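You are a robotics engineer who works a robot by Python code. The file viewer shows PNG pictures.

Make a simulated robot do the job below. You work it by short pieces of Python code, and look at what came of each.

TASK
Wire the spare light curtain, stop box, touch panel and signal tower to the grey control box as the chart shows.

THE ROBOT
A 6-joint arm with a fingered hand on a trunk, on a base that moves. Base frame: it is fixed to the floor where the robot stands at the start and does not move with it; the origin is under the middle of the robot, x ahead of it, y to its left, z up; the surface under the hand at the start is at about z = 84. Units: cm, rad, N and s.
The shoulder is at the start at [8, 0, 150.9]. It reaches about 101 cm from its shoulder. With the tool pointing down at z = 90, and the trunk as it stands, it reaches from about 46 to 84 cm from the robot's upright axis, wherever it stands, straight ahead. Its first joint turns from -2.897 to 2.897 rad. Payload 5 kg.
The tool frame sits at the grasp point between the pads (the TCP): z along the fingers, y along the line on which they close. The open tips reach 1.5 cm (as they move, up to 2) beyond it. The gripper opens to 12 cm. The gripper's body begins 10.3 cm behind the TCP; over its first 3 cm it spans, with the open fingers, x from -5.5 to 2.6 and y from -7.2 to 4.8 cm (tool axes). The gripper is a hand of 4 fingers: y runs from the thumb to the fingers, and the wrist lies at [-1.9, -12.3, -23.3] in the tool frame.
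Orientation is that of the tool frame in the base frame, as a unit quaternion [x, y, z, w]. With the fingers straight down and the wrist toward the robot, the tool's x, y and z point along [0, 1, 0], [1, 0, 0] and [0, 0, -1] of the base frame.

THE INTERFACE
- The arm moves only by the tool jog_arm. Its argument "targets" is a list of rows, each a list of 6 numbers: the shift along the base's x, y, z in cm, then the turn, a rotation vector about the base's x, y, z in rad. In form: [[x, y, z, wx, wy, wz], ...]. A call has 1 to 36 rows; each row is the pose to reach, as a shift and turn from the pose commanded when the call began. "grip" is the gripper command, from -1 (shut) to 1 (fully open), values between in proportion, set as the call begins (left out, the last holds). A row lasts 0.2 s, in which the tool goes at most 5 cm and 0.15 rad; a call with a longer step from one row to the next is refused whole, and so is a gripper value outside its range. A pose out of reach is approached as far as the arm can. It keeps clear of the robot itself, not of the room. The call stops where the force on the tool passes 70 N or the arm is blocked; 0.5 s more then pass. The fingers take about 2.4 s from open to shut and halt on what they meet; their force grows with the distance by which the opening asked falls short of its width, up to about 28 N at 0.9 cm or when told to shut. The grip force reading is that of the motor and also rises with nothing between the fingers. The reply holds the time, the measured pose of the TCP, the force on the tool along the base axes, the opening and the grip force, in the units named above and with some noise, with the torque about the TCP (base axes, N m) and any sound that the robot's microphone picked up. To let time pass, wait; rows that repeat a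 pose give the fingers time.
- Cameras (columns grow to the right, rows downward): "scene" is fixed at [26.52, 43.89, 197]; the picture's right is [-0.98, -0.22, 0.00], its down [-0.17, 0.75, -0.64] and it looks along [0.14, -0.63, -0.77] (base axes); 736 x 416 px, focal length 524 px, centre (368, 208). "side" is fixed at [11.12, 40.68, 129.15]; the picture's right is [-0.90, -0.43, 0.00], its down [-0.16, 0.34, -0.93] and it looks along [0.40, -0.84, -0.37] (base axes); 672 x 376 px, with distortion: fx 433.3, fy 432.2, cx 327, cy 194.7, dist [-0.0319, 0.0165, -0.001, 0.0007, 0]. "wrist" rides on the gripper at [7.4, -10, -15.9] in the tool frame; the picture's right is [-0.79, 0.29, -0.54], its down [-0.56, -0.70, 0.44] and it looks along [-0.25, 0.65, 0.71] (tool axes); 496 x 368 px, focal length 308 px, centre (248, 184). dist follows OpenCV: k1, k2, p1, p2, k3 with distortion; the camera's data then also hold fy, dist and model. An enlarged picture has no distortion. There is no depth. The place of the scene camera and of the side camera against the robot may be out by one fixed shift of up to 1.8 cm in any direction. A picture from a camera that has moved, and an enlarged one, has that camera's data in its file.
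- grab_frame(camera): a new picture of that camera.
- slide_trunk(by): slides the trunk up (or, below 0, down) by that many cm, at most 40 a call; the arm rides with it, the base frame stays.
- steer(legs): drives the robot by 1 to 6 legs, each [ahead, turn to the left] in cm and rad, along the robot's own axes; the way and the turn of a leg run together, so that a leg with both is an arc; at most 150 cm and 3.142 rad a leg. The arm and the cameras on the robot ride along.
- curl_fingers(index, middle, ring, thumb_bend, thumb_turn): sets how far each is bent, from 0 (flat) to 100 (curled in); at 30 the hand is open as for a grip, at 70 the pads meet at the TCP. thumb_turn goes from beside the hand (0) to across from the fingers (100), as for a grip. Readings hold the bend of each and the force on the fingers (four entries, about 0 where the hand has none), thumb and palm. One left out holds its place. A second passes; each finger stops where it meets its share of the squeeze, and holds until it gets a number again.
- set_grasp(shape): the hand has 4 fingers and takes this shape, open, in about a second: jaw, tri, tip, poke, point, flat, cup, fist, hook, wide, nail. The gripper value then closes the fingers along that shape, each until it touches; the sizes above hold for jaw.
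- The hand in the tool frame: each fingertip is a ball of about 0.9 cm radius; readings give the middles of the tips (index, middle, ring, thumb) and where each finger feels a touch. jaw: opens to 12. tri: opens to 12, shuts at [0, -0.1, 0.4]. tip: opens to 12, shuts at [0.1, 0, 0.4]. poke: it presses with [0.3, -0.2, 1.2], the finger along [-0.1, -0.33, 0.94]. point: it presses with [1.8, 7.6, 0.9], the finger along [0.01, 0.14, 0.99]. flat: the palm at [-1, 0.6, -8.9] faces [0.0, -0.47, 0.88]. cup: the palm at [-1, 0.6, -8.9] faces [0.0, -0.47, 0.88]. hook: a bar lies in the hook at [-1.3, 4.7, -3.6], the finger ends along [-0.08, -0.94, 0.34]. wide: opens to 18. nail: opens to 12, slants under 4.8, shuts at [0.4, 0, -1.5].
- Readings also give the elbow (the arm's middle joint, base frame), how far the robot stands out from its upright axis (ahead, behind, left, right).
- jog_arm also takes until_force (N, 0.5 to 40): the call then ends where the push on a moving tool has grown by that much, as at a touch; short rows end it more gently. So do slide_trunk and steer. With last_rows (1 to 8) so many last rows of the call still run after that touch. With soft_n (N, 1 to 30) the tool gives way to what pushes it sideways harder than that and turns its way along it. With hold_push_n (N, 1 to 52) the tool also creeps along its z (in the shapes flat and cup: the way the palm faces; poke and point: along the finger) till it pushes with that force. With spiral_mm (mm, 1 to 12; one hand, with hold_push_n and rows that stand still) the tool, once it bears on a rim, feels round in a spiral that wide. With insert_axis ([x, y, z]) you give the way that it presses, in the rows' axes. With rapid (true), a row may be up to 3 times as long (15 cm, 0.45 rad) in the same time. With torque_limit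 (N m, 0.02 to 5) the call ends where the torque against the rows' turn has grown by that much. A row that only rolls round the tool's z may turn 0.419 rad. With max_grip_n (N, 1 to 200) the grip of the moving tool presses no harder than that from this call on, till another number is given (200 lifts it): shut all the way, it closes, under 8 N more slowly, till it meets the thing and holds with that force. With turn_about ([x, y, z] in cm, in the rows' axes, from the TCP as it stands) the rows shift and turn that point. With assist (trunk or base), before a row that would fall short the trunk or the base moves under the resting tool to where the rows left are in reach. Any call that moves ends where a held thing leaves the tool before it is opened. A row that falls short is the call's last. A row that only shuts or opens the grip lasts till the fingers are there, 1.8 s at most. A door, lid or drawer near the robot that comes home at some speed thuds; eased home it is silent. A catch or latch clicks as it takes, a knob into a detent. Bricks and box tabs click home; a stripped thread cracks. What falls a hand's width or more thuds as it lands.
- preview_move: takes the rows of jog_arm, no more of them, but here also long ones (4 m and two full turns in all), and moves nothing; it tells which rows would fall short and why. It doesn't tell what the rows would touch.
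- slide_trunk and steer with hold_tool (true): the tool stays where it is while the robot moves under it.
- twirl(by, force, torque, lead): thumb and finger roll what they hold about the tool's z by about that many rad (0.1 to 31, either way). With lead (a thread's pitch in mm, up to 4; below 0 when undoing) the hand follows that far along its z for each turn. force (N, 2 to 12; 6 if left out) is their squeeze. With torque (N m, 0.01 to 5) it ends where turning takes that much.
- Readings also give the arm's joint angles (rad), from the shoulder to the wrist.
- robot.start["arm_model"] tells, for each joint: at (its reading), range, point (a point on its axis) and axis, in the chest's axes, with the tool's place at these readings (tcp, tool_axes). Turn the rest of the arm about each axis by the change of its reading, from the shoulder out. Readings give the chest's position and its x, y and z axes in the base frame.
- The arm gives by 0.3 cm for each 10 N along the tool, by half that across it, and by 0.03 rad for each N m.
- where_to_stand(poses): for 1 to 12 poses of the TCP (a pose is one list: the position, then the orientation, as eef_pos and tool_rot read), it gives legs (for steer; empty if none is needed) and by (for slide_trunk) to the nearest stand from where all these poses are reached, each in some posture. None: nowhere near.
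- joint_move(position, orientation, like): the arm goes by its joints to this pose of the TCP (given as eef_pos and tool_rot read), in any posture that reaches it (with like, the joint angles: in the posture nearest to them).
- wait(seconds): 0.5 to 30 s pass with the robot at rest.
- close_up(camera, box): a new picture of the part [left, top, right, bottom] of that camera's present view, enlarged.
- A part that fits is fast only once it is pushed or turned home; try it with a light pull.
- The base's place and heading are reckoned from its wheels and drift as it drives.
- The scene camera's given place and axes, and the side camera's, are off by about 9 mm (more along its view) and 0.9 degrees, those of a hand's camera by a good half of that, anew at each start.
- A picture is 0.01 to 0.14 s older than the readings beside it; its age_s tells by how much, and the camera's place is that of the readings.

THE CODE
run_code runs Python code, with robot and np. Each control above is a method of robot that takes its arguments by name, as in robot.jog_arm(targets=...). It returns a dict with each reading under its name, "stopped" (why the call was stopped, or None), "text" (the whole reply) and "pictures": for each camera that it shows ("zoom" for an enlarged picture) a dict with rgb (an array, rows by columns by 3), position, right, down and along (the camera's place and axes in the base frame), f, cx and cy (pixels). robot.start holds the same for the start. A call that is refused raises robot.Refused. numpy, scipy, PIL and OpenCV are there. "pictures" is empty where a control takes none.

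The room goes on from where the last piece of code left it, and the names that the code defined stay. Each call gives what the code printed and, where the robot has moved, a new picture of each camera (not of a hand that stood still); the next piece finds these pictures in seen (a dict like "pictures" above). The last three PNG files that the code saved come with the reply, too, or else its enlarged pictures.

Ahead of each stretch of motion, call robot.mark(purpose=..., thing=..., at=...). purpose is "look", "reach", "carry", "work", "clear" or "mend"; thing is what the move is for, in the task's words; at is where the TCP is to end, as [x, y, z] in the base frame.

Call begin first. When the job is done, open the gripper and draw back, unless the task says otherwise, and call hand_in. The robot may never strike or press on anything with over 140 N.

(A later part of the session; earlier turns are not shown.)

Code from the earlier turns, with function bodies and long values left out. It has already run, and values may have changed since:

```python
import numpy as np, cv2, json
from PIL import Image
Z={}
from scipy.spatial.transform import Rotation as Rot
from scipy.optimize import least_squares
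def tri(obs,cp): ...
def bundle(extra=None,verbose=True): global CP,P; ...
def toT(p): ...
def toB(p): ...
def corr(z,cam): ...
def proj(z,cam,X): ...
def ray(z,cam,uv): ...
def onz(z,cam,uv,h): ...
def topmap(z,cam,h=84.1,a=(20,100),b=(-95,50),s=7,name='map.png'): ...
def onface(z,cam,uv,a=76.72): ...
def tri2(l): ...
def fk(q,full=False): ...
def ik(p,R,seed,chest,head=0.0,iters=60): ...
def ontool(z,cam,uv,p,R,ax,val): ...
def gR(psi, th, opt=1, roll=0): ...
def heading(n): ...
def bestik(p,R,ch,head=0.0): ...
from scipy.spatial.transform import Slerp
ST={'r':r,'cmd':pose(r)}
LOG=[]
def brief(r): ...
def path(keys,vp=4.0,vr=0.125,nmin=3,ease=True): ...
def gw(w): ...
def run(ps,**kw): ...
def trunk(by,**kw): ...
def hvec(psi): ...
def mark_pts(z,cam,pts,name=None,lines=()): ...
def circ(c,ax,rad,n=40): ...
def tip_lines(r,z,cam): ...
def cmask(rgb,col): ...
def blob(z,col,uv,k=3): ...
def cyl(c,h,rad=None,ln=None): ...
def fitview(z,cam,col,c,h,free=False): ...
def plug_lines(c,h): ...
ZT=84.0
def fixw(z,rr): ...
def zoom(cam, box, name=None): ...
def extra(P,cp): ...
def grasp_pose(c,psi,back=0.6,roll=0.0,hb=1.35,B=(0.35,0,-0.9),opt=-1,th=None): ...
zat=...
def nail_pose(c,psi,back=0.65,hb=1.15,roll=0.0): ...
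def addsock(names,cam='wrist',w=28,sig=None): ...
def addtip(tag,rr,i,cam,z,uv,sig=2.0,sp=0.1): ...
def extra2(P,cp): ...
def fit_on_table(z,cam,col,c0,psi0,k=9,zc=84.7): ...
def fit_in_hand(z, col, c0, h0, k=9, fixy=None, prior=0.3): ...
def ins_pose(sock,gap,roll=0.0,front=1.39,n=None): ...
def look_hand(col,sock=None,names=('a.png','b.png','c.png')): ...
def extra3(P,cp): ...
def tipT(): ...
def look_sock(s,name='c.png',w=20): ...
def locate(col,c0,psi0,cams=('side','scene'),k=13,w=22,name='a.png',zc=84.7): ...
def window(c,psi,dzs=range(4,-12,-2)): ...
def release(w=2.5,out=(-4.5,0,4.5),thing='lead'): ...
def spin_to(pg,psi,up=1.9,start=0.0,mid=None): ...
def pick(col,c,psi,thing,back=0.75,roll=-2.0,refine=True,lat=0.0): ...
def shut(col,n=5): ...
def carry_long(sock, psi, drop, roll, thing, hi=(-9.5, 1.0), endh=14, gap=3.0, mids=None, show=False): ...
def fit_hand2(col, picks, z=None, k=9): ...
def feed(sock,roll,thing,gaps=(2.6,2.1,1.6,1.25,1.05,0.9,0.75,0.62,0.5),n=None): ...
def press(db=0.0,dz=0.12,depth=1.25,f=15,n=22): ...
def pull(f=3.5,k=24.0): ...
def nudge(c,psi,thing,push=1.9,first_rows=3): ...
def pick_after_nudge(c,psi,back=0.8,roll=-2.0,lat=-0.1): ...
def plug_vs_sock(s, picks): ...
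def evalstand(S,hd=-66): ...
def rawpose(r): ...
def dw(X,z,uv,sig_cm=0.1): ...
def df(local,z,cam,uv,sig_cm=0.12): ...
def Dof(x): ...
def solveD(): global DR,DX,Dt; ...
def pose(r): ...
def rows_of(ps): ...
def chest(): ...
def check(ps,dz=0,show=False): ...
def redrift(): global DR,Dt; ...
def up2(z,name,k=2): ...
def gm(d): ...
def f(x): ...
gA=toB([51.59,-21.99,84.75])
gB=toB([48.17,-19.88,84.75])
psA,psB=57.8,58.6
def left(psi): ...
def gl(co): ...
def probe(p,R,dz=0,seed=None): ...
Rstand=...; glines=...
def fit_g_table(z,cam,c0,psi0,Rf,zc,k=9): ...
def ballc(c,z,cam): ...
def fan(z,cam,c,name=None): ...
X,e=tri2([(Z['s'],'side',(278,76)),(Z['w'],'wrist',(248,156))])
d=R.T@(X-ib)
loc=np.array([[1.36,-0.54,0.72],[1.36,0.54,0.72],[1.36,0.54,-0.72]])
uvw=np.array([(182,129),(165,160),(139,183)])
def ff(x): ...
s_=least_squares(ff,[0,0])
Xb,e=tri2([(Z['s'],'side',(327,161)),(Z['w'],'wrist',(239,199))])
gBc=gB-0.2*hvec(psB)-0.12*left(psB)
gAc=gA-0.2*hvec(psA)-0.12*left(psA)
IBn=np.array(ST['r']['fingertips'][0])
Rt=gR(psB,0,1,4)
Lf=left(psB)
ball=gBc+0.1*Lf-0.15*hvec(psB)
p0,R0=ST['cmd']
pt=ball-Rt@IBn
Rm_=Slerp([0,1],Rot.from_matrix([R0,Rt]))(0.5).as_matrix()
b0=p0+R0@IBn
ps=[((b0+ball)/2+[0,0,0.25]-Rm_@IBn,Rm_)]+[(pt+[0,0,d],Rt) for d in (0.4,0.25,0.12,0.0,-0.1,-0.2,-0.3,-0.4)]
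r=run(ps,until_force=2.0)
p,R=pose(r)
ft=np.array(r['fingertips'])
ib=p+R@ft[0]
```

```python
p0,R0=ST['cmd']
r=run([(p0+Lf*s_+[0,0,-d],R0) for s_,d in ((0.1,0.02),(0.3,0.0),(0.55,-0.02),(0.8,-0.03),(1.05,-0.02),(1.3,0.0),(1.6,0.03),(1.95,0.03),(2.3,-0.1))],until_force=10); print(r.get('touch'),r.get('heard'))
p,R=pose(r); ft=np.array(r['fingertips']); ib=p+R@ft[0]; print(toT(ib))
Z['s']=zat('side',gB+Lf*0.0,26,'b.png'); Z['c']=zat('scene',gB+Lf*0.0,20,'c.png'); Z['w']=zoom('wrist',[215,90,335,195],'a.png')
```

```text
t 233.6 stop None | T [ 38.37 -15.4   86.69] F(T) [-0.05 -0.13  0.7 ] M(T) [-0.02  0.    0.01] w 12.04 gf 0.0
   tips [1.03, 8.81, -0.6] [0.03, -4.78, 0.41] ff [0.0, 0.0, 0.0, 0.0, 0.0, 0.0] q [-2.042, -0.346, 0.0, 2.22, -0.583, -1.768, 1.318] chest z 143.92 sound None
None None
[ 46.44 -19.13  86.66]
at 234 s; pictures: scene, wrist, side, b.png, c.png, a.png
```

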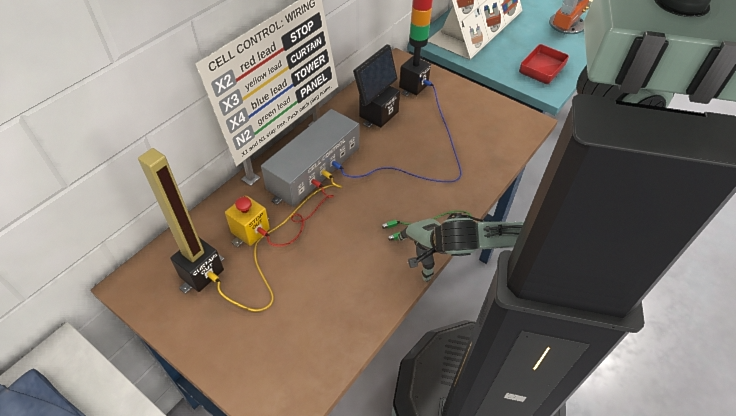

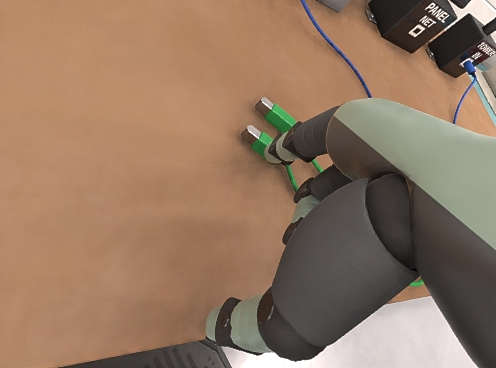

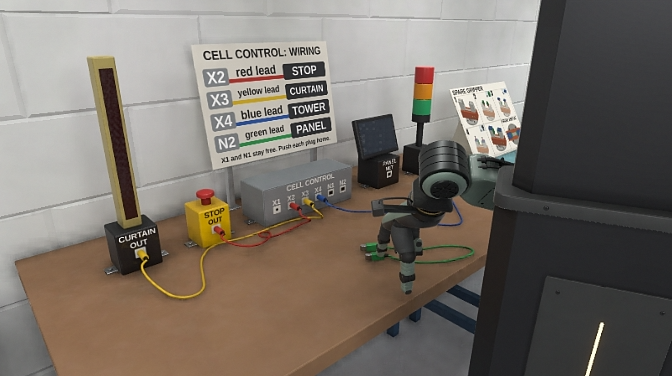

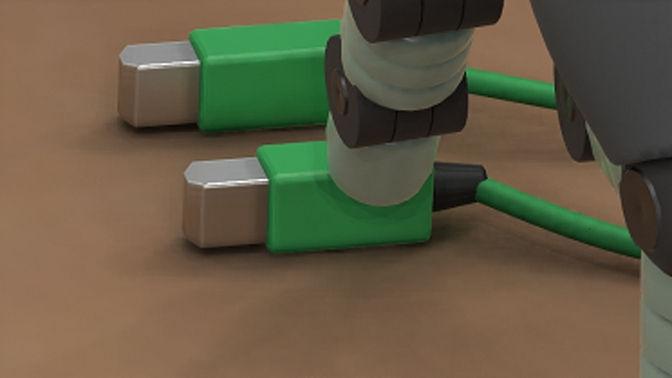

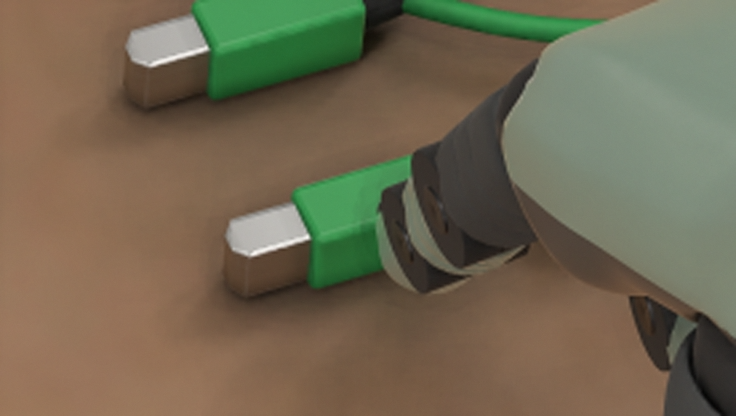

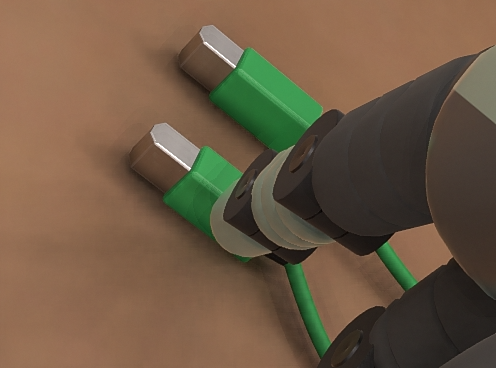

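```python
a=mark_pts(Z['s'],'side',[],None,glines(gB,Rstand(psB))+glines(gA,Rstand(psA))); b=mark_pts(Z['c'],'scene',[],None,glines(gB,Rstand(psB))+glines(gA,Rstand(psA)))
Image.fromarray(np.vstack([a,b[:,:672]])).save('a.png')
print(ST['r']['text']); print(LOG[-2]['text'])
```

```text
time: 233.6
eef_pos: [28.38, -29.7, 86.72]
tool_rot: [0.958, 0.286, -0.01, -0.034]
force: [-0.1, -0.1, 0.7]
moment: [-0.02, 0.01, 0.01]
gripper_width: 12.04
grasp_force: 0.0
shape: fingers
bend: [18.0, 93.0, 95.0, 58.0, 98.0]
finger forces: [0.0, 0.0, 0.0, 0.0, 0.0, 0.0]
fingertips: [[1.03, 8.81, -0.6], [-1.11, -0.34, -5.63], [-3.39, -0.83, -6.55], [0.03, -4.78, 0.41]]
joint angles: [-2.042, -0.346, 0.0, 2.22, -0.583, -1.768, 1.318]
elbow: [-9.02, -37.34, 104.31]
joints allow a turn about the tool's z of: [0.349, -2.443]
trunk travel left (down, up): [-71.8, 12.2]
robot x, y, heading: [-0.1, -24.74, -1.566]
stands out: [29.6, 29.6, 35.3, 33.8]
chest position: [0.14, -24.59, 143.92]
chest axes: [[0.0048, -1.0, 0.0], [1.0, 0.0048, 0.0], [0.0, 0.0, 1.0]]
time: 231.3
eef_pos: [29.43, -31.61, 86.56]
tool_rot: [0.957, 0.287, -0.009, -0.033]
force: [0.7, -0.5, 2.3]
moment: [-0.12, -0.08, -0.05]
gripper_width: 11.66
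grasp_force: 0.7
shape: fingers
bend: [20.0, 93.0, 95.0, 58.0, 99.0]
finger forces: [1.6, 0.0, 0.0, 0.0, 0.1, 0.0]
fingertips: [[1.03, 8.42, -0.31], [-1.11, -0.34, -5.63], [-3.39, -0.83, -6.55], [0.03, -4.78, 0.41]]
touch: [[1.03, 8.49, 0.31], -, -, -]
joint angles: [-1.95, -0.339, 0.0, 2.211, -0.572, -1.717, 1.244]
elbow: [-9.04, -36.43, 104.39]
joints allow a turn about the tool's z of: [0.349, -2.443]
trunk travel left (down, up): [-71.8, 12.2]
robot x, y, heading: [-0.1, -24.74, -1.566]
stands out: [29.6, 29.6, 36.3, 33.8]
chest position: [0.15, -24.59, 143.92]
chest axes: [[0.0048, -1.0, -0.0001], [1.0, 0.0048, 0.0], [0.0, -0.0001, 1.0]]
stopped in row 7: the force on the tool changed by as much as was asked; the commanded pose now lies on the row's line, as far along as the tool got
at 234 s; pictures: a.png
```

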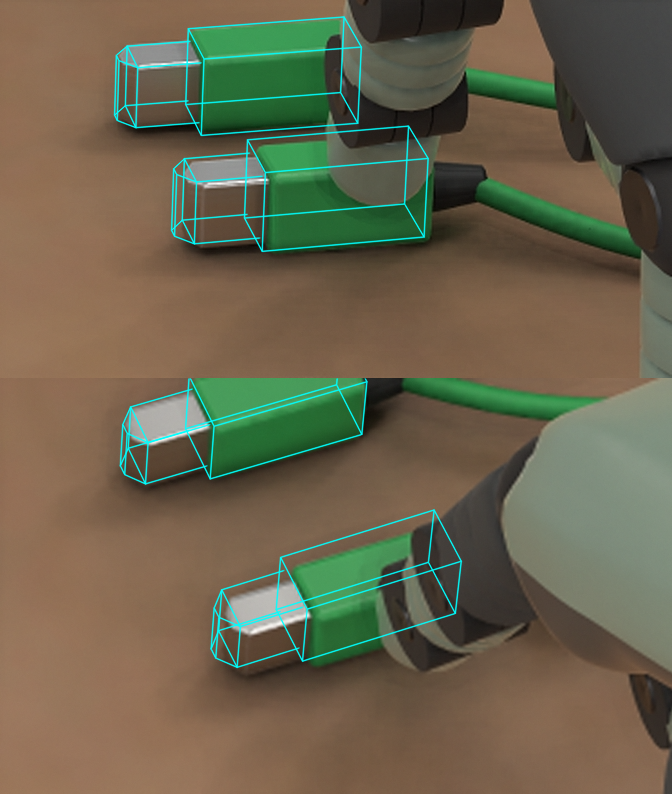

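```python
def Rpl(psi,th=0,pit=0): return Rstand(psi)@Rot.from_euler('xy',[th,pit],degrees=True).as_matrix()
GM=gm([2.72,1.08,1.44,1.15,0.8,1.15,1.4,0.12])
def fit_pts(picks,x0,th0=0,free_z=False):
    def f(x):
        Rm=Rpl(x[2],x[3]); c=toB([x[0],x[1],x[4]]); out=[]
        for z,cam,loc,uv in picks:
            X=c+Rm@np.array(loc); sc=z['f']/np.linalg.norm(X-z['position']); off=np.array([0.01,0.04]) if cam=='scene' else 0
            out.append((proj(z,cam,X)[0]-uv)/sc+off)
        t=np.radians(x[3]); out.append([(x[4]-(84.0+0.75*abs(np.cos(t))+0.565*abs(np.sin(t))))*(0.1 if free_z else 2)])
        return np.concatenate(out)
    s=least_squares(f,[x0[0],x0[1],x0[2],th0,84.75]); print('plug',s.x.round(2),'res',np.abs(s.fun).mean().round(3)); return s.x
x=fit_pts([(Z['s'],'side',GM[i],uv) for i,uv in ((0,(257,147)),(3,(274,178)),(4,(270,253)),(5,(431,240)),(6,(203,189)),(7,(199,247)))]+[(Z['c'],'scene',GM[i],uv) for i,uv in ((0,(293,189)),(3,(320,231)),(4,(315,290)),(6,(248,257)),(7,(245,298)))],[48.1,-19.9,58])
gB1=toB([x[0],x[1],84.75]); psB1=x[2]; print((gB1-gB)@Lf,(gB1-gB)@hvec(psB))
gBc=gB1-0.2*hvec(psB)-0.05*Lf
IBn=np.array(ST['r']['fingertips'][0]); p0,R0=ST['cmd']; Lf=left(psB1)
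ball=gBc+0.12*Lf-0.1*hvec(psB); ball[2]=ZT+1.5+0.76; pt=ball-R0@IBn
robot.mark(purpose='mend',thing='green lead',at=(pt+2.3*Lf).tolist())
d_=p0-pt; d_[2]=0
ps=[(pt+d_*f_+[0,0,h_],R0) for f_,h_ in ((0.8,0.5),(0.45,0.5),(0.15,0.42),(0,0.28),(0,0.12),(0,0),(0,-0.1),(0,-0.2),(0,-0.3),(0,-0.4),(0,-0.5))]
r=run(ps,until_force=3.0,max_grip_n=25); print(r.get('touch'),r['bend'],r['shape'])
p,R=pose(r); ft=np.array(r['fingertips']); ib=p+R@ft[0]; print(toT(ib),'left',(ib-gBc)@Lf,'along',(ib-gBc)@hvec(psB))
Z['s']=zat('side',gB1,20,'b.png'); Z['c']=zat('scene',gB1,16,'c.png'); Z['w']=zoom('wrist',[225,110,325,195],'a.png')
```

```text
plug [ 47.98 -19.87  58.32   0.89  84.75] res 0.024
0.1642329634370229 -0.08750937127053647
t 236.3 stop None | T [ 39.8  -16.31  85.74] F(T) [0.61 0.6  1.9 ] M(T) [-0.02 -0.1   0.03] w 12.85 gf 0.6
   tips [1.12, 9.53, -1.07] [0.03, -4.78, 0.41] ff [1.2, 0.0, 0.1, 0.1, 0.0, 0.0] q [-1.974, -0.347, 0.0, 2.196, -0.574, -1.709, 1.274] chest z 143.92 sound None
[[1.07, 9.4, -0.35], None, None, None] [15.0, 93.0, 95.0, 58.0, 98.0] fingers
[ 48.58 -20.32  86.15] left -0.6906914514213071 along 0.1208589602664493
at 236 s; pictures: scene, wrist, side, b.png, c.png, a.png
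```

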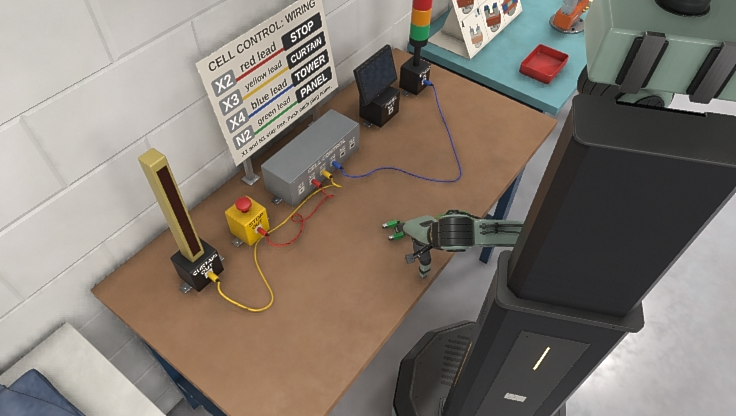

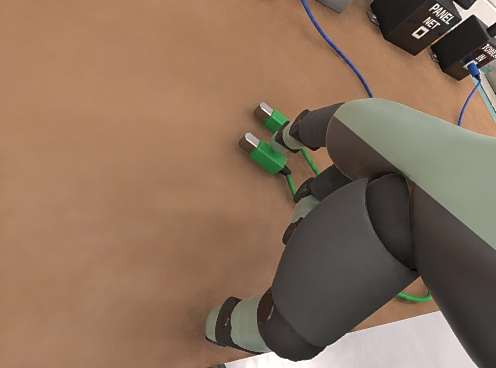

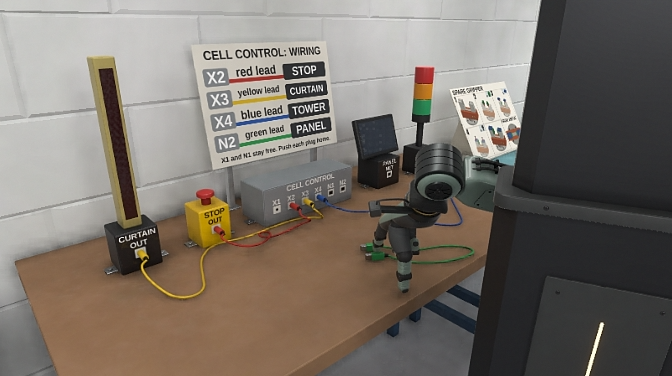

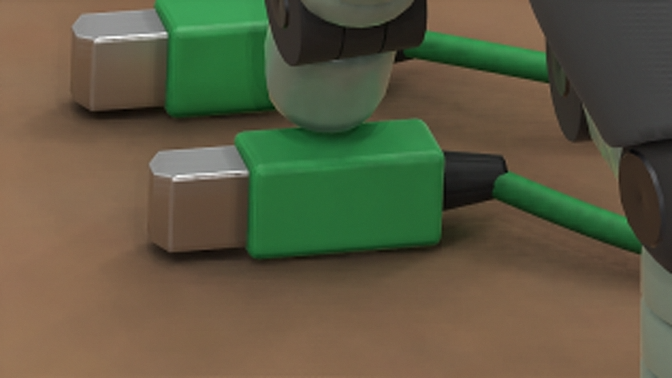

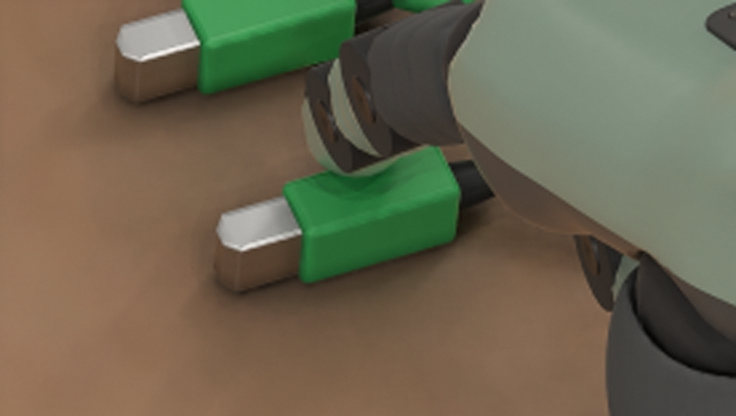

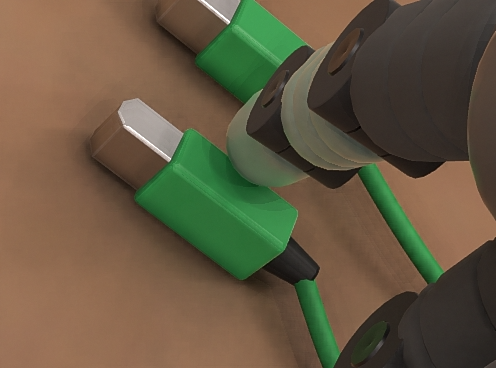

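```python
x=fit_pts([(Z['s'],'side',GM[i],uv) for i,uv in ((0,(235,133)),(1,(426,118)),(2,(445,152)),(3,(253,168)),(4,(251,260)),(5,(441,243)),(6,(171,181)),(7,(168,253)))]+[(Z['c'],'scene',GM[i],uv) for i,uv in ((0,(284,185)),(2,(461,188)),(3,(308,229)),(4,(305,284)),(5,(456,239)),(6,(240,251)),(7,(237,294)))],[48.1,-19.9,58])
r=ST['r']; p,R=pose(r); print(r['text'])
tp=p+R@np.array(r['touch'][0]); print('touch T',toT(tp),'left',(tp-gBc)@Lf)
print('thumb nail height',(p+R@np.array([0,-5.25,1.66]))[2]-ZT)
```

```text
plug [ 47.94 -19.84  57.69   1.95  84.77] res 0.016
time: 236.3
eef_pos: [29.29, -31.13, 85.77]
tool_rot: [0.957, 0.287, -0.01, -0.033]
force: [0.8, 0.3, 1.9]
moment: [-0.06, -0.08, 0.03]
gripper_width: 12.85
grasp_force: 0.6
shape: fingers
bend: [15.0, 93.0, 95.0, 58.0, 98.0]
finger forces: [1.2, 0.0, 0.1, 0.1, 0.0, 0.0]
fingertips: [[1.12, 9.53, -1.07], [-1.11, -0.34, -5.63], [-3.39, -0.83, -6.55], [0.03, -4.78, 0.41]]
touch: [[1.07, 9.4, -0.35], -, -, -]
joint angles: [-1.974, -0.347, 0.0, 2.196, -0.574, -1.709, 1.274]
elbow: [-9.38, -36.77, 104.27]
joints allow a turn about the tool's z of: [0.349, -2.443]
trunk travel left (down, up): [-71.8, 12.2]
robot x, y, heading: [-0.1, -24.74, -1.566]
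stands out: [29.6, 29.6, 36.7, 33.8]
chest position: [0.14, -24.58, 143.92]
chest axes: [[0.0048, -1.0, 0.0001], [1.0, 0.0048, 0.0], [0.0, 0.0001, 1.0]]
touch T [ 48.4  -20.27  85.44] left -0.5117263648110877
thumb nail height 0.44371052005159584
at 236 s; pictures: none, as the robot has not moved
```

```python
PA0=ST['cmd']
def arc(th): f_=np.radians(th-37); return Lf*1.88*(np.sin(f_)+0.602)+np.array([0,0,1.88*(np.cos(f_)-0.799)])
robot.mark(purpose='work',thing='green lead',at=(PA0[0]+arc(60)).tolist())
r=run([(PA0[0]+arc(t_)*[1,1,0.85],PA0[1]) for t_ in (3,7,12,17,22,27)]); print(r.get('touch'),r['bend'])
p,R=pose(r); ft=np.array(r['fingertips']); ib=p+R@ft[0]; print(toT(ib),'left',(ib-gBc)@Lf,'along',(ib-gBc)@hvec(psB))
Z['s']=zat('side',gB1,20,'b.png'); Z['c']=zat('scene',gB1,16,'c.png'); Z['w']=zoom('wrist',[225,110,325,195],'a.png')
```

```text
t 237.8 stop None | T [ 39.06 -15.92  85.9 ] F(T) [-0.1  -0.26  0.  ] M(T) [-0.05  0.01 -0.01] w 12.8 gf 0.0
   tips [1.02, 9.5, -1.09] [0.03, -4.78, 0.41] ff [0.2, 0.0, 0.0, 0.1, 0.0, 0.0] q [-2.005, -0.347, 0.0, 2.201, -0.578, -1.733, 1.299] chest z 143.92 sound None
None [15.0, 93.0, 95.0, 58.0, 98.0]
[ 47.74 -20.03  86.31] left 0.17329740232635413 along -0.062409805096831354
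at 238 s; pictures: scene, wrist, side, b.png, c.png, a.png
```

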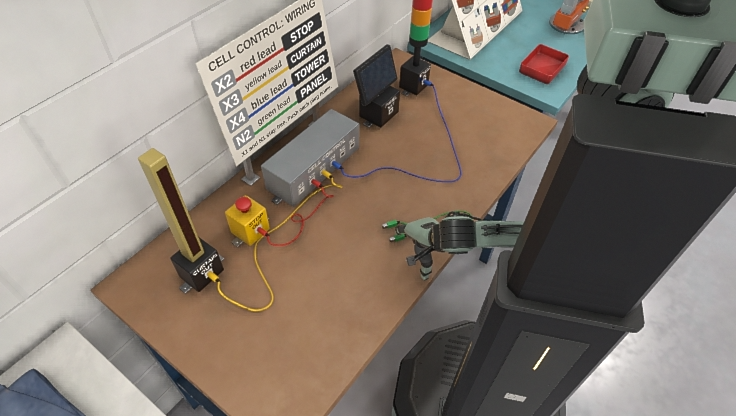

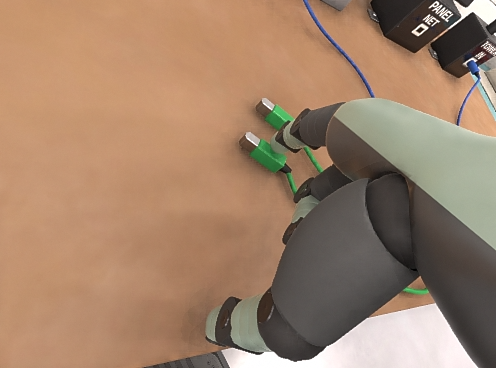

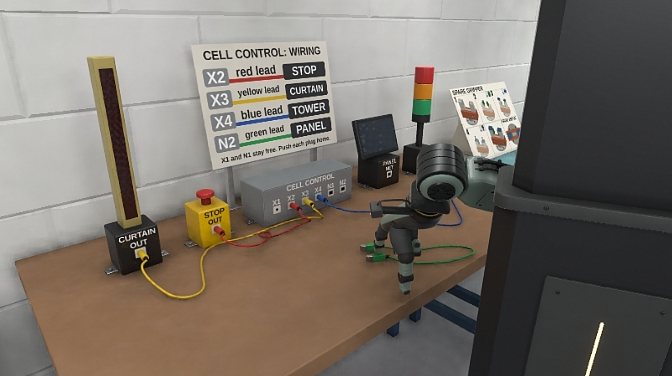

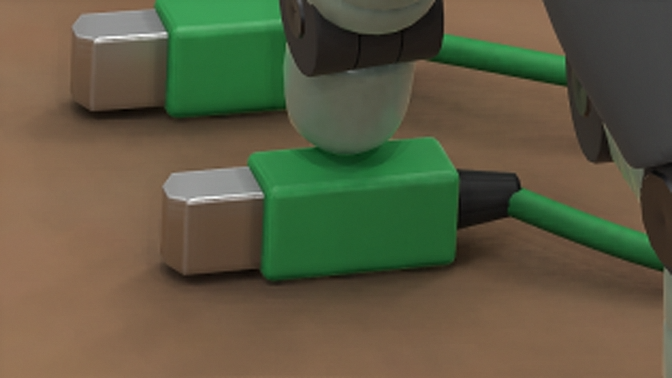

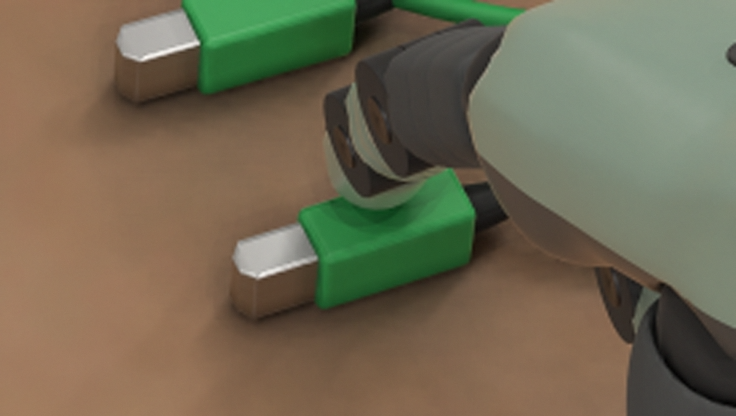

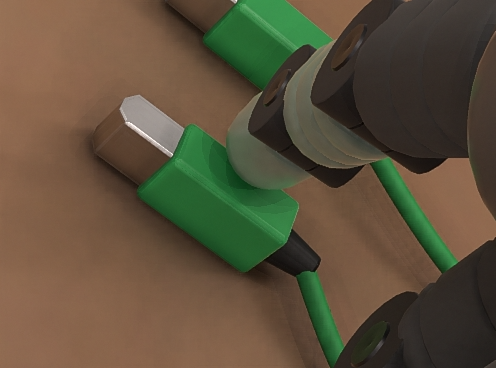

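```python
p0,R0=ST['cmd']; pa,Ra=pose(ST['r']); print('cmd-actual',toT(p0-pa))
robot.mark(purpose='work',thing='green lead',at=(p0-2.2*Lf).tolist())
r=run([(p0-Lf*s_+[0,0,-d],R0) for s_,d in ((0,0.2),(0.1,0.32),(0.35,0.34),(0.62,0.34),(0.85,0.34))],until_force=8); print(r.get('touch'),r['bend'])
p,R=pose(r); ft=np.array(r['fingertips']); ib=p+R@ft[0]; print(toT(ib),'left',(ib-gBc)@Lf,'along',(ib-gBc)@hvec(psB))
Z['s']=zat('side',gB1,20,'b.png'); Z['c']=zat('scene',gB1,16,'c.png'); Z['w']=zoom('wrist',[225,110,325,195],'a.png')
```

```text
cmd-actual [-0.06 -0.04  0.16]
t 239.2 stop None | T [ 39.95 -16.23  85.71] F(T) [ 0.17 -0.14  1.3 ] M(T) [-0.   -0.09  0.02] w 12.87 gf 0.8
   tips [1.0, 9.59, -1.12] [0.03, -4.78, 0.41] ff [0.9, 0.1, 0.1, 0.0, 0.1, 0.1] q [-1.972, -0.344, 0.0, 2.192, -0.572, -1.71, 1.274] chest z 143.92 sound None
[[1.0, 9.13, -0.4], None, None, None] [15.0, 93.0, 95.0, 58.0, 98.0]
[ 48.7  -20.4   86.16] left -0.8355935644240914 along 0.12184956460079265
at 239 s; pictures: scene, wrist, side, b.png, c.png, a.png
```

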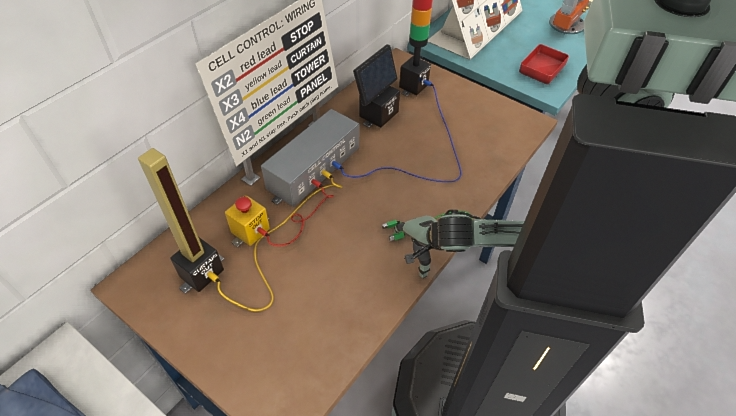

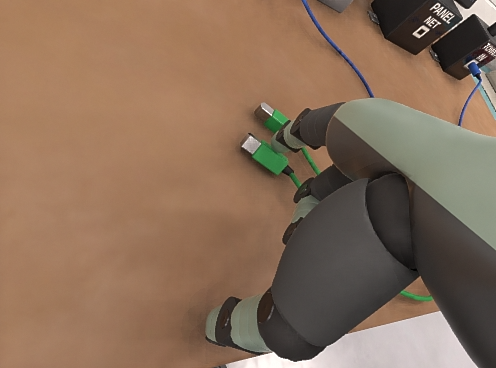

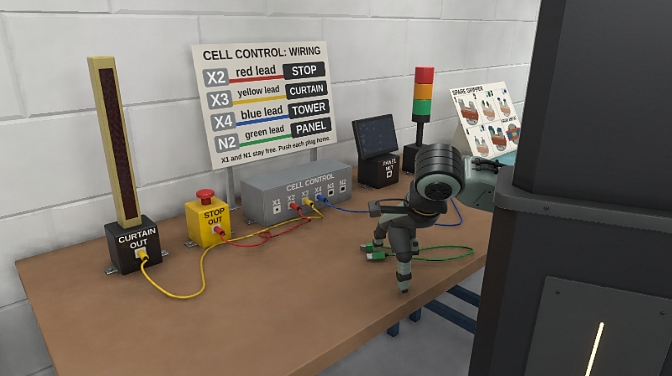

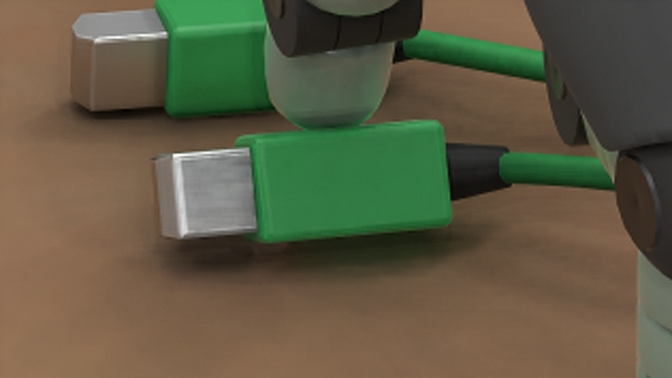

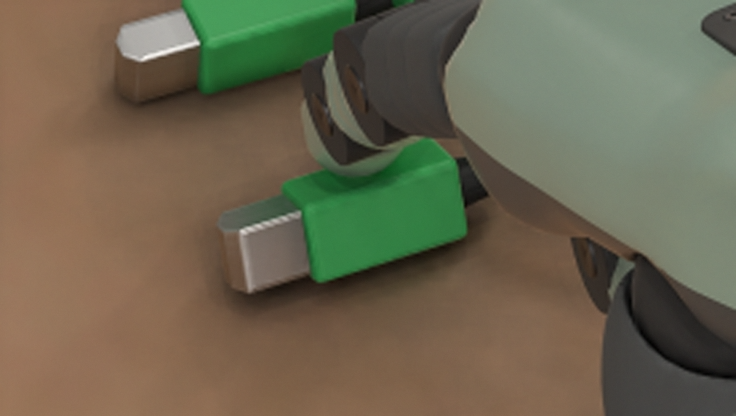

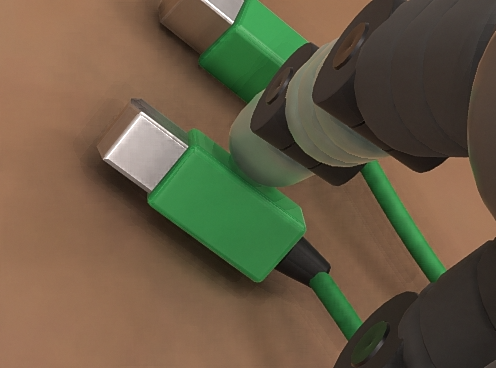

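```python
p0,R0=ST['cmd']; IBn=np.array(ST['r']['fingertips'][0]); b0=p0+R0@IBn
ps=[]
for s_,d,ro in ((0.25,0.11,4.6),(0.52,0.27,5.3),(0.78,0.45,6.0),(1.0,0.62,6.7),(1.15,0.74,7.2)):
    R_=gR(psB,0,1,ro); ps.append((b0-Lf*s_-[0,0,d]-R_@IBn,R_))
print([round((p_+R_@np.array([0,-5.25,1.66]))[2]-ZT,2) for p_,R_ in ps])
r=run(ps,until_force=6); print(r.get('touch'),r['bend'])
p,R=pose(r); ft=np.array(r['fingertips']); ib=p+R@ft[0]; print(toT(ib),'left',(ib-gBc)@Lf,'along',(ib-gBc)@hvec(psB))
Z['s']=zat('side',gB1,34,'b.png'); Z['c']=zat('scene',gB1,26,'c.png'); Z['w']=zoom('wrist',[215,100,335,205],'a.png')
```

```text
[np.float64(0.49), np.float64(0.51), np.float64(0.52), np.float64(0.53), np.float64(0.54)]
t 240.6 stop None | T [ 40.79 -16.91  85.58] F(T) [0.78 0.46 0.4 ] M(T) [-0.01 -0.04  0.02] w 12.82 gf 0.1
   tips [0.88, 9.62, -1.29] [0.03, -4.78, 0.41] ff [0.0, 0.1, 0.0, 0.0, 0.0, 0.1] q [-1.871, -0.325, 0.0, 2.189, -0.504, -1.698, 1.183] chest z 143.92 sound None
None [15.0, 93.0, 95.0, 58.0, 98.0]
[ 49.54 -21.21  85.64] left -1.9744837733158929 along -0.13024208154038588
at 241 s; pictures: scene, wrist, side, b.png, c.png, a.png
```

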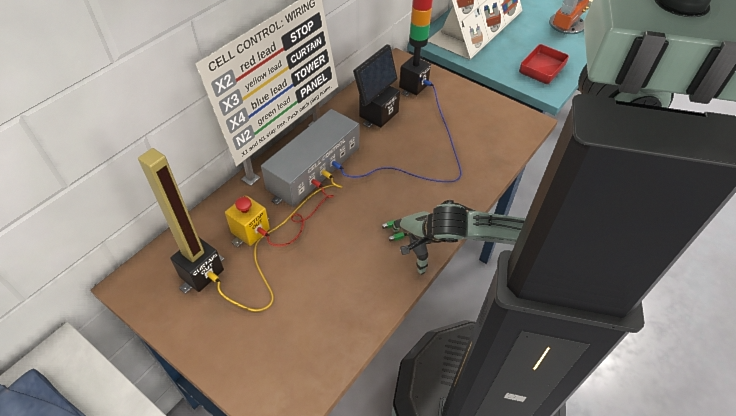

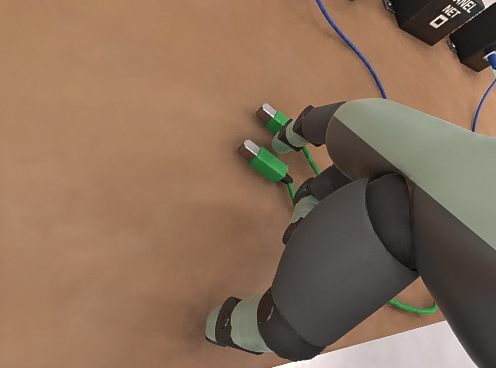

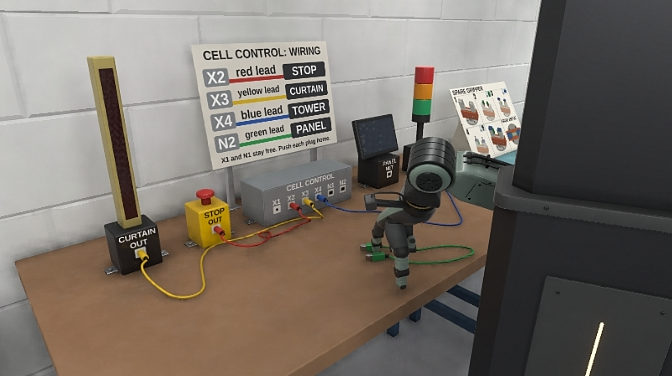

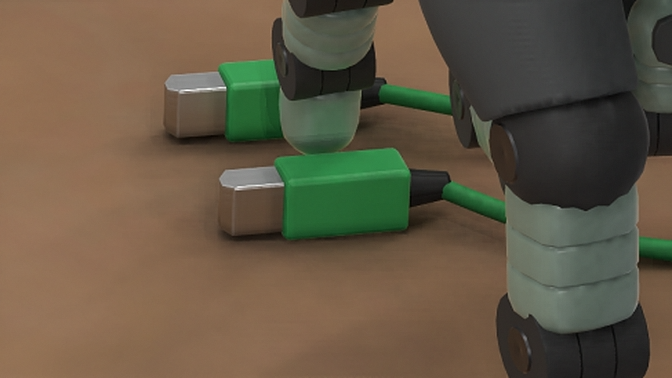

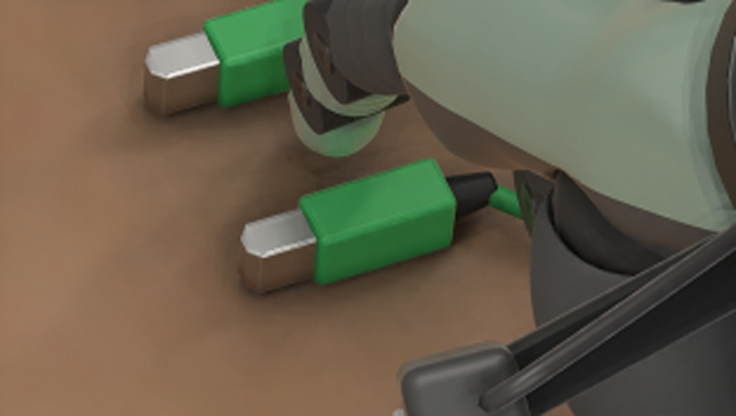

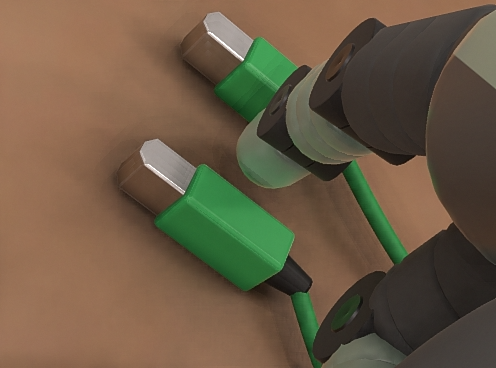

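```python
x=fit_pts([(Z['s'],'side',GM[i],uv) for i,uv in ((0,(274,158)),(1,(396,147)),(2,(411,170)),(3,(287,182)),(4,(285,240)),(5,(408,229)),(6,(235,191)),(7,(233,237)))]+[(Z['c'],'scene',GM[i],uv) for i,uv in ((0,(299,196)),(1,(435,158)),(2,(456,197)),(3,(320,237)),(4,(318,286)),(5,(452,247)),(6,(261,257)),(7,(258,294)))],[48.1,-19.9,58])
gB2=toB([x[0],x[1],84.75]); psB2=x[2]; print('left',(gB2-gB)@Lf,'along',(gB2-gB)@hvec(psB))
r=ST['r']; p,R=pose(r); ft=np.array(r['fingertips']); ib=p+R@ft[0]
c2,p2,e=fit_g_table(Z['w'],'wrist',gB2,psB2,Rstand,84.74,k=19); print('wrist',toT(c2),p2,e,'shift along/left',(c2-gB2)@hvec(psB2),(c2-gB2)@left(psB2))
Image.fromarray(np.hstack([mark_pts(Z['w'],'wrist',[],None,glines(c2,Rstand(p2))),fan(Z['w'],'wrist',ib)])).save('a.png')
Z['s']=zat('side',ib+[0,0,0.5],22); Image.fromarray(np.hstack([Z['s']['rgb'],fan(Z['s'],'side',ib)])).save('b.png')
Z['s2']=zoom('side',[350,205,490,285],'c.png')
print('ball left of plug centre',(ib-c2)@left(p2),'along',(ib-c2)@hvec(p2),'z',ib[2]-ZT)
```

```text
plug [ 47.72 -19.74  58.19   1.55  84.76] res 0.02
left 0.45911816315747994 along -0.11681772826957598
wrist [ 47.72 -20.03  84.74] 59.605524783867565 1.966062382627453 shift along/left -0.245666422766797 -0.1589526235106445
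ball left of plug centre -2.1608530966403365 along -0.09207436698737655 z 1.6363727304157294
at 241 s; pictures: a.png, b.png, c.png
```

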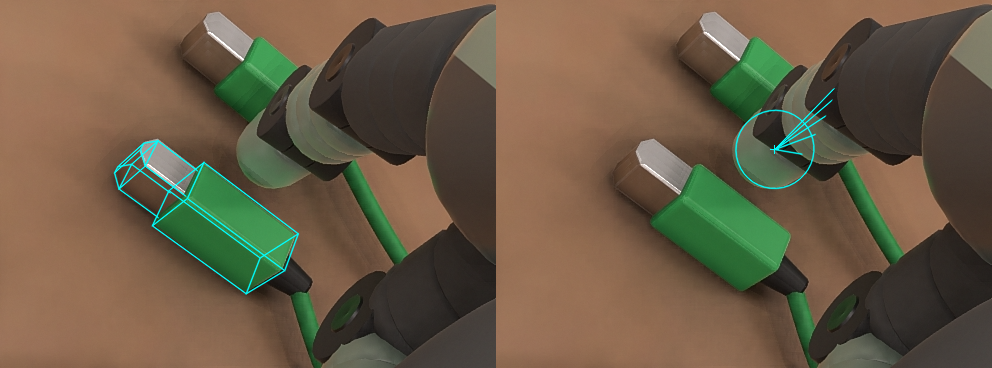

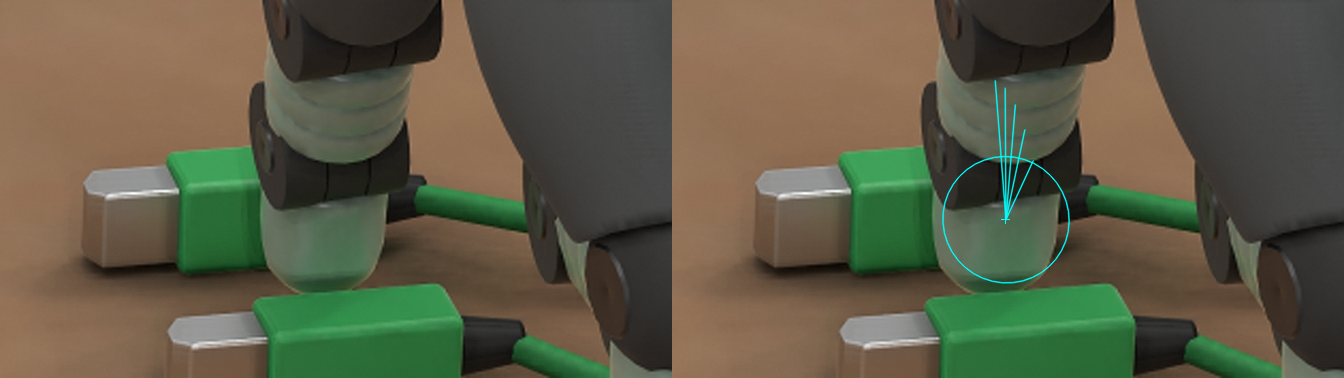

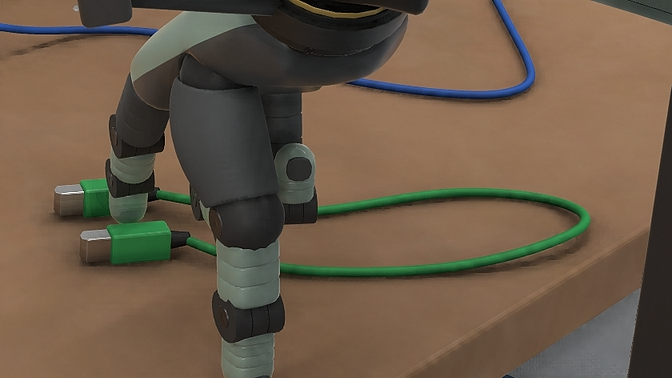

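```python
gBc=c2.copy(); psBc=58.6; Lf=left(psBc); Hf=hvec(psBc)
IBn=np.array(ST['r']['fingertips'][0]); Rt=gR(psB,0,1,8.5)
ball=gBc-Lf*(0.565+0.78+0.3)-0.1*Hf; ball[2]=ZT+1.4
p0,R0=ST['cmd']; pt=ball-Rt@IBn
print('thumb nail',(pt+Rt@np.array([0,-5.25,1.66]))[2]-ZT)
robot.mark(purpose='mend',thing='green lead',at=(pt+3.4*Lf+[0,0,0.6]).tolist())
r=run(path([(pt,Rt)],nmin=2,ease=False),until_force=4); print(r.get('touch'),r['bend'])
p,R=pose(r); ft=np.array(r['fingertips']); ib=p+R@ft[0]; print('ball left',(ib-gBc)@Lf,'along',(ib-gBc)@Hf,'z',ib[2]-ZT,'cmd-actual',toT(ST['cmd'][0]-p))
Z['w']=zoom('wrist',[215,100,335,205]); Z['s']=zat('side',ib,20); Z['c']=zat('scene',ib,16)
def ballc(c,z,cam,rad=0.8):
    pc,_=corr(z,cam); n=(c-pc)/np.linalg.norm(c-pc); return circ(c,n,rad)
mark_pts(Z['w'],'wrist',[ib],'a.png',[ballc(ib,Z['w'],'wrist')]+glines(gBc,Rstand(psBc)))
o_=gB2-gBc
mark_pts(Z['s'],'side',[ib+o_],'b.png',[ballc(ib+o_,Z['s'],'side')]+glines(gB2,Rstand(psBc)))
mark_pts(Z['c'],'scene',[ib+o_],'c.png',[ballc(ib+o_,Z['c'],'scene')]+glines(gB2,Rstand(psBc)))
```

```text
thumb nail 0.6803291465796519
t 241.3 stop None | T [ 40.35 -16.69  85.47] F(T) [0.51 0.34 0.6 ] M(T) [ 0.   -0.01  0.03] w 12.83 gf 0.0
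   tips [0.9, 9.65, -1.18] [0.03, -4.78, 0.41] ff [0.0, 0.0, 0.0, 0.0, 0.0, 0.0] q [-1.862, -0.325, 0.0, 2.194, -0.478, -1.702, 1.182] chest z 143.92 sound None
None [15.0, 93.0, 95.0, 58.0, 98.0]
ball left -1.681401236193063 along -0.0545931875578953 z 1.1742272290426143 cmd-actual [-0.02  0.02  0.08]
at 241 s; pictures: scene, wrist, side, a.png, b.png, c.png
```

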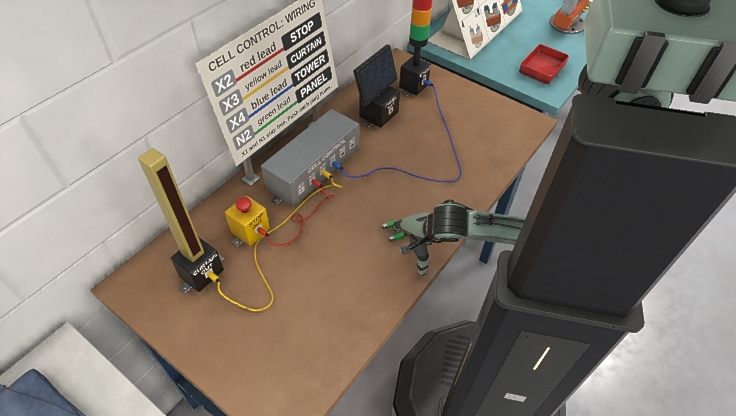

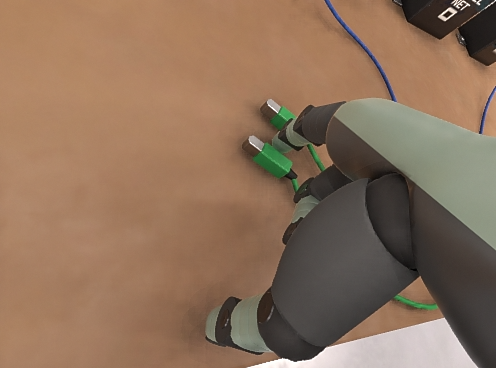

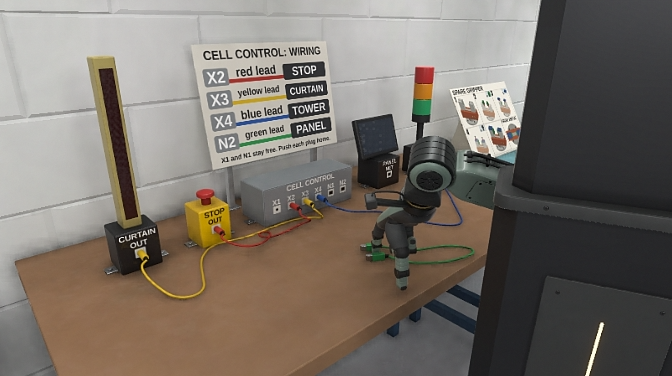

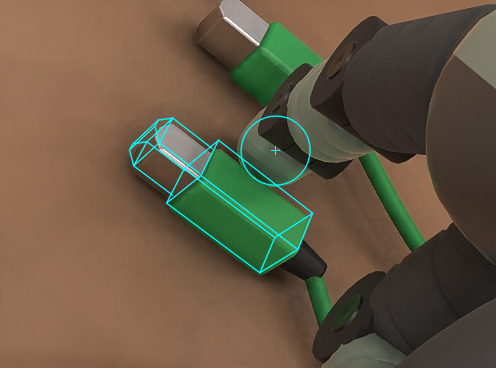

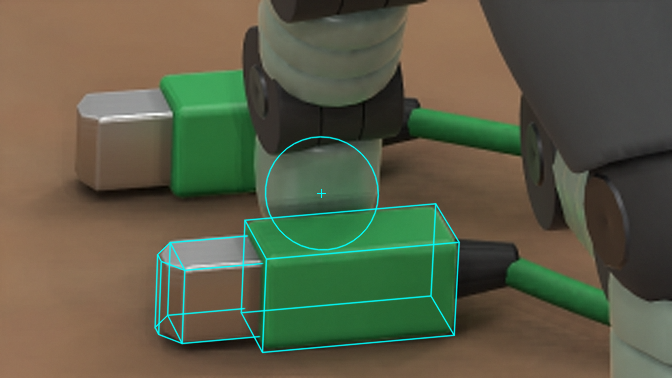

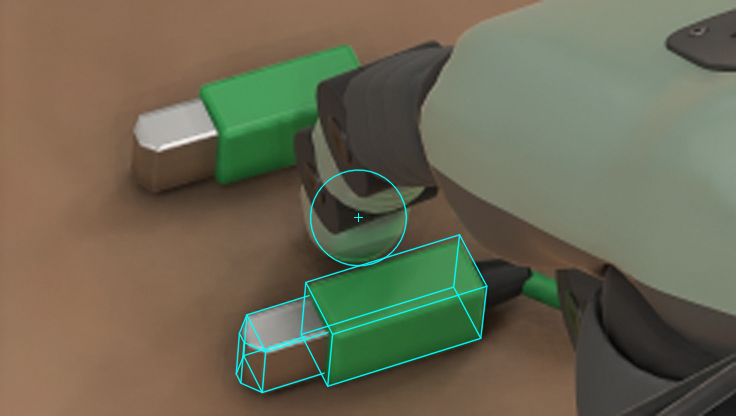

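```python
p0,R0=ST['cmd']; cur=np.array([-2.245,1.174])
SC=[(-1.98,1.22),(-1.69,1.52),(-1.38,1.80),(-1.04,2.04),(-0.58,2.23),(-0.05,2.31),(0.48,2.25),(0.9,2.08),(1.05,1.9)]
robot.mark(purpose='work',thing='green lead',at=(p0+Lf*3.3+[0,0,0.73]).tolist())
r=run([(p0+Lf*(s_-cur[0])+[0,0,z_-cur[1]],R0) for s_,z_ in SC]); print(r.get('touch'),r['bend'])
p,R=pose(r); ft=np.array(r['fingertips']); ib=p+R@ft[0]; print('ball left',(ib-gBc)@Lf,'along',(ib-gBc)@Hf,'z',ib[2]-ZT)
Z['w']=zoom('wrist',[215,100,335,205],'a.png'); Z['s']=zat('side',ib-[0,0,1],30,'b.png'); Z['c']=zat('scene',ib-[0,0,1],22,'c.png')
```

```text
t 243.5 stop None | T [ 37.64 -14.92  86.26] F(T) [ 0.25 -0.32  2.  ] M(T) [-0.18 -0.23  0.02] w 13.03 gf 1.7
   tips [0.83, 9.72, -1.36] [0.03, -4.78, 0.41] ff [2.5, 0.1, 0.1, 0.0, 0.1, 0.1] q [-2.004, -0.342, 0.0, 2.229, -0.508, -1.777, 1.293] chest z 143.92 sound None
[[0.87, 9.77, -0.66], None, None, None] [14.0, 93.0, 95.0, 58.0, 98.0]
ball left 1.4535853014444584 along -0.0509777121000333 z 2.2268916221494663
at 244 s; pictures: scene, wrist, side, a.png, b.png, c.png
```

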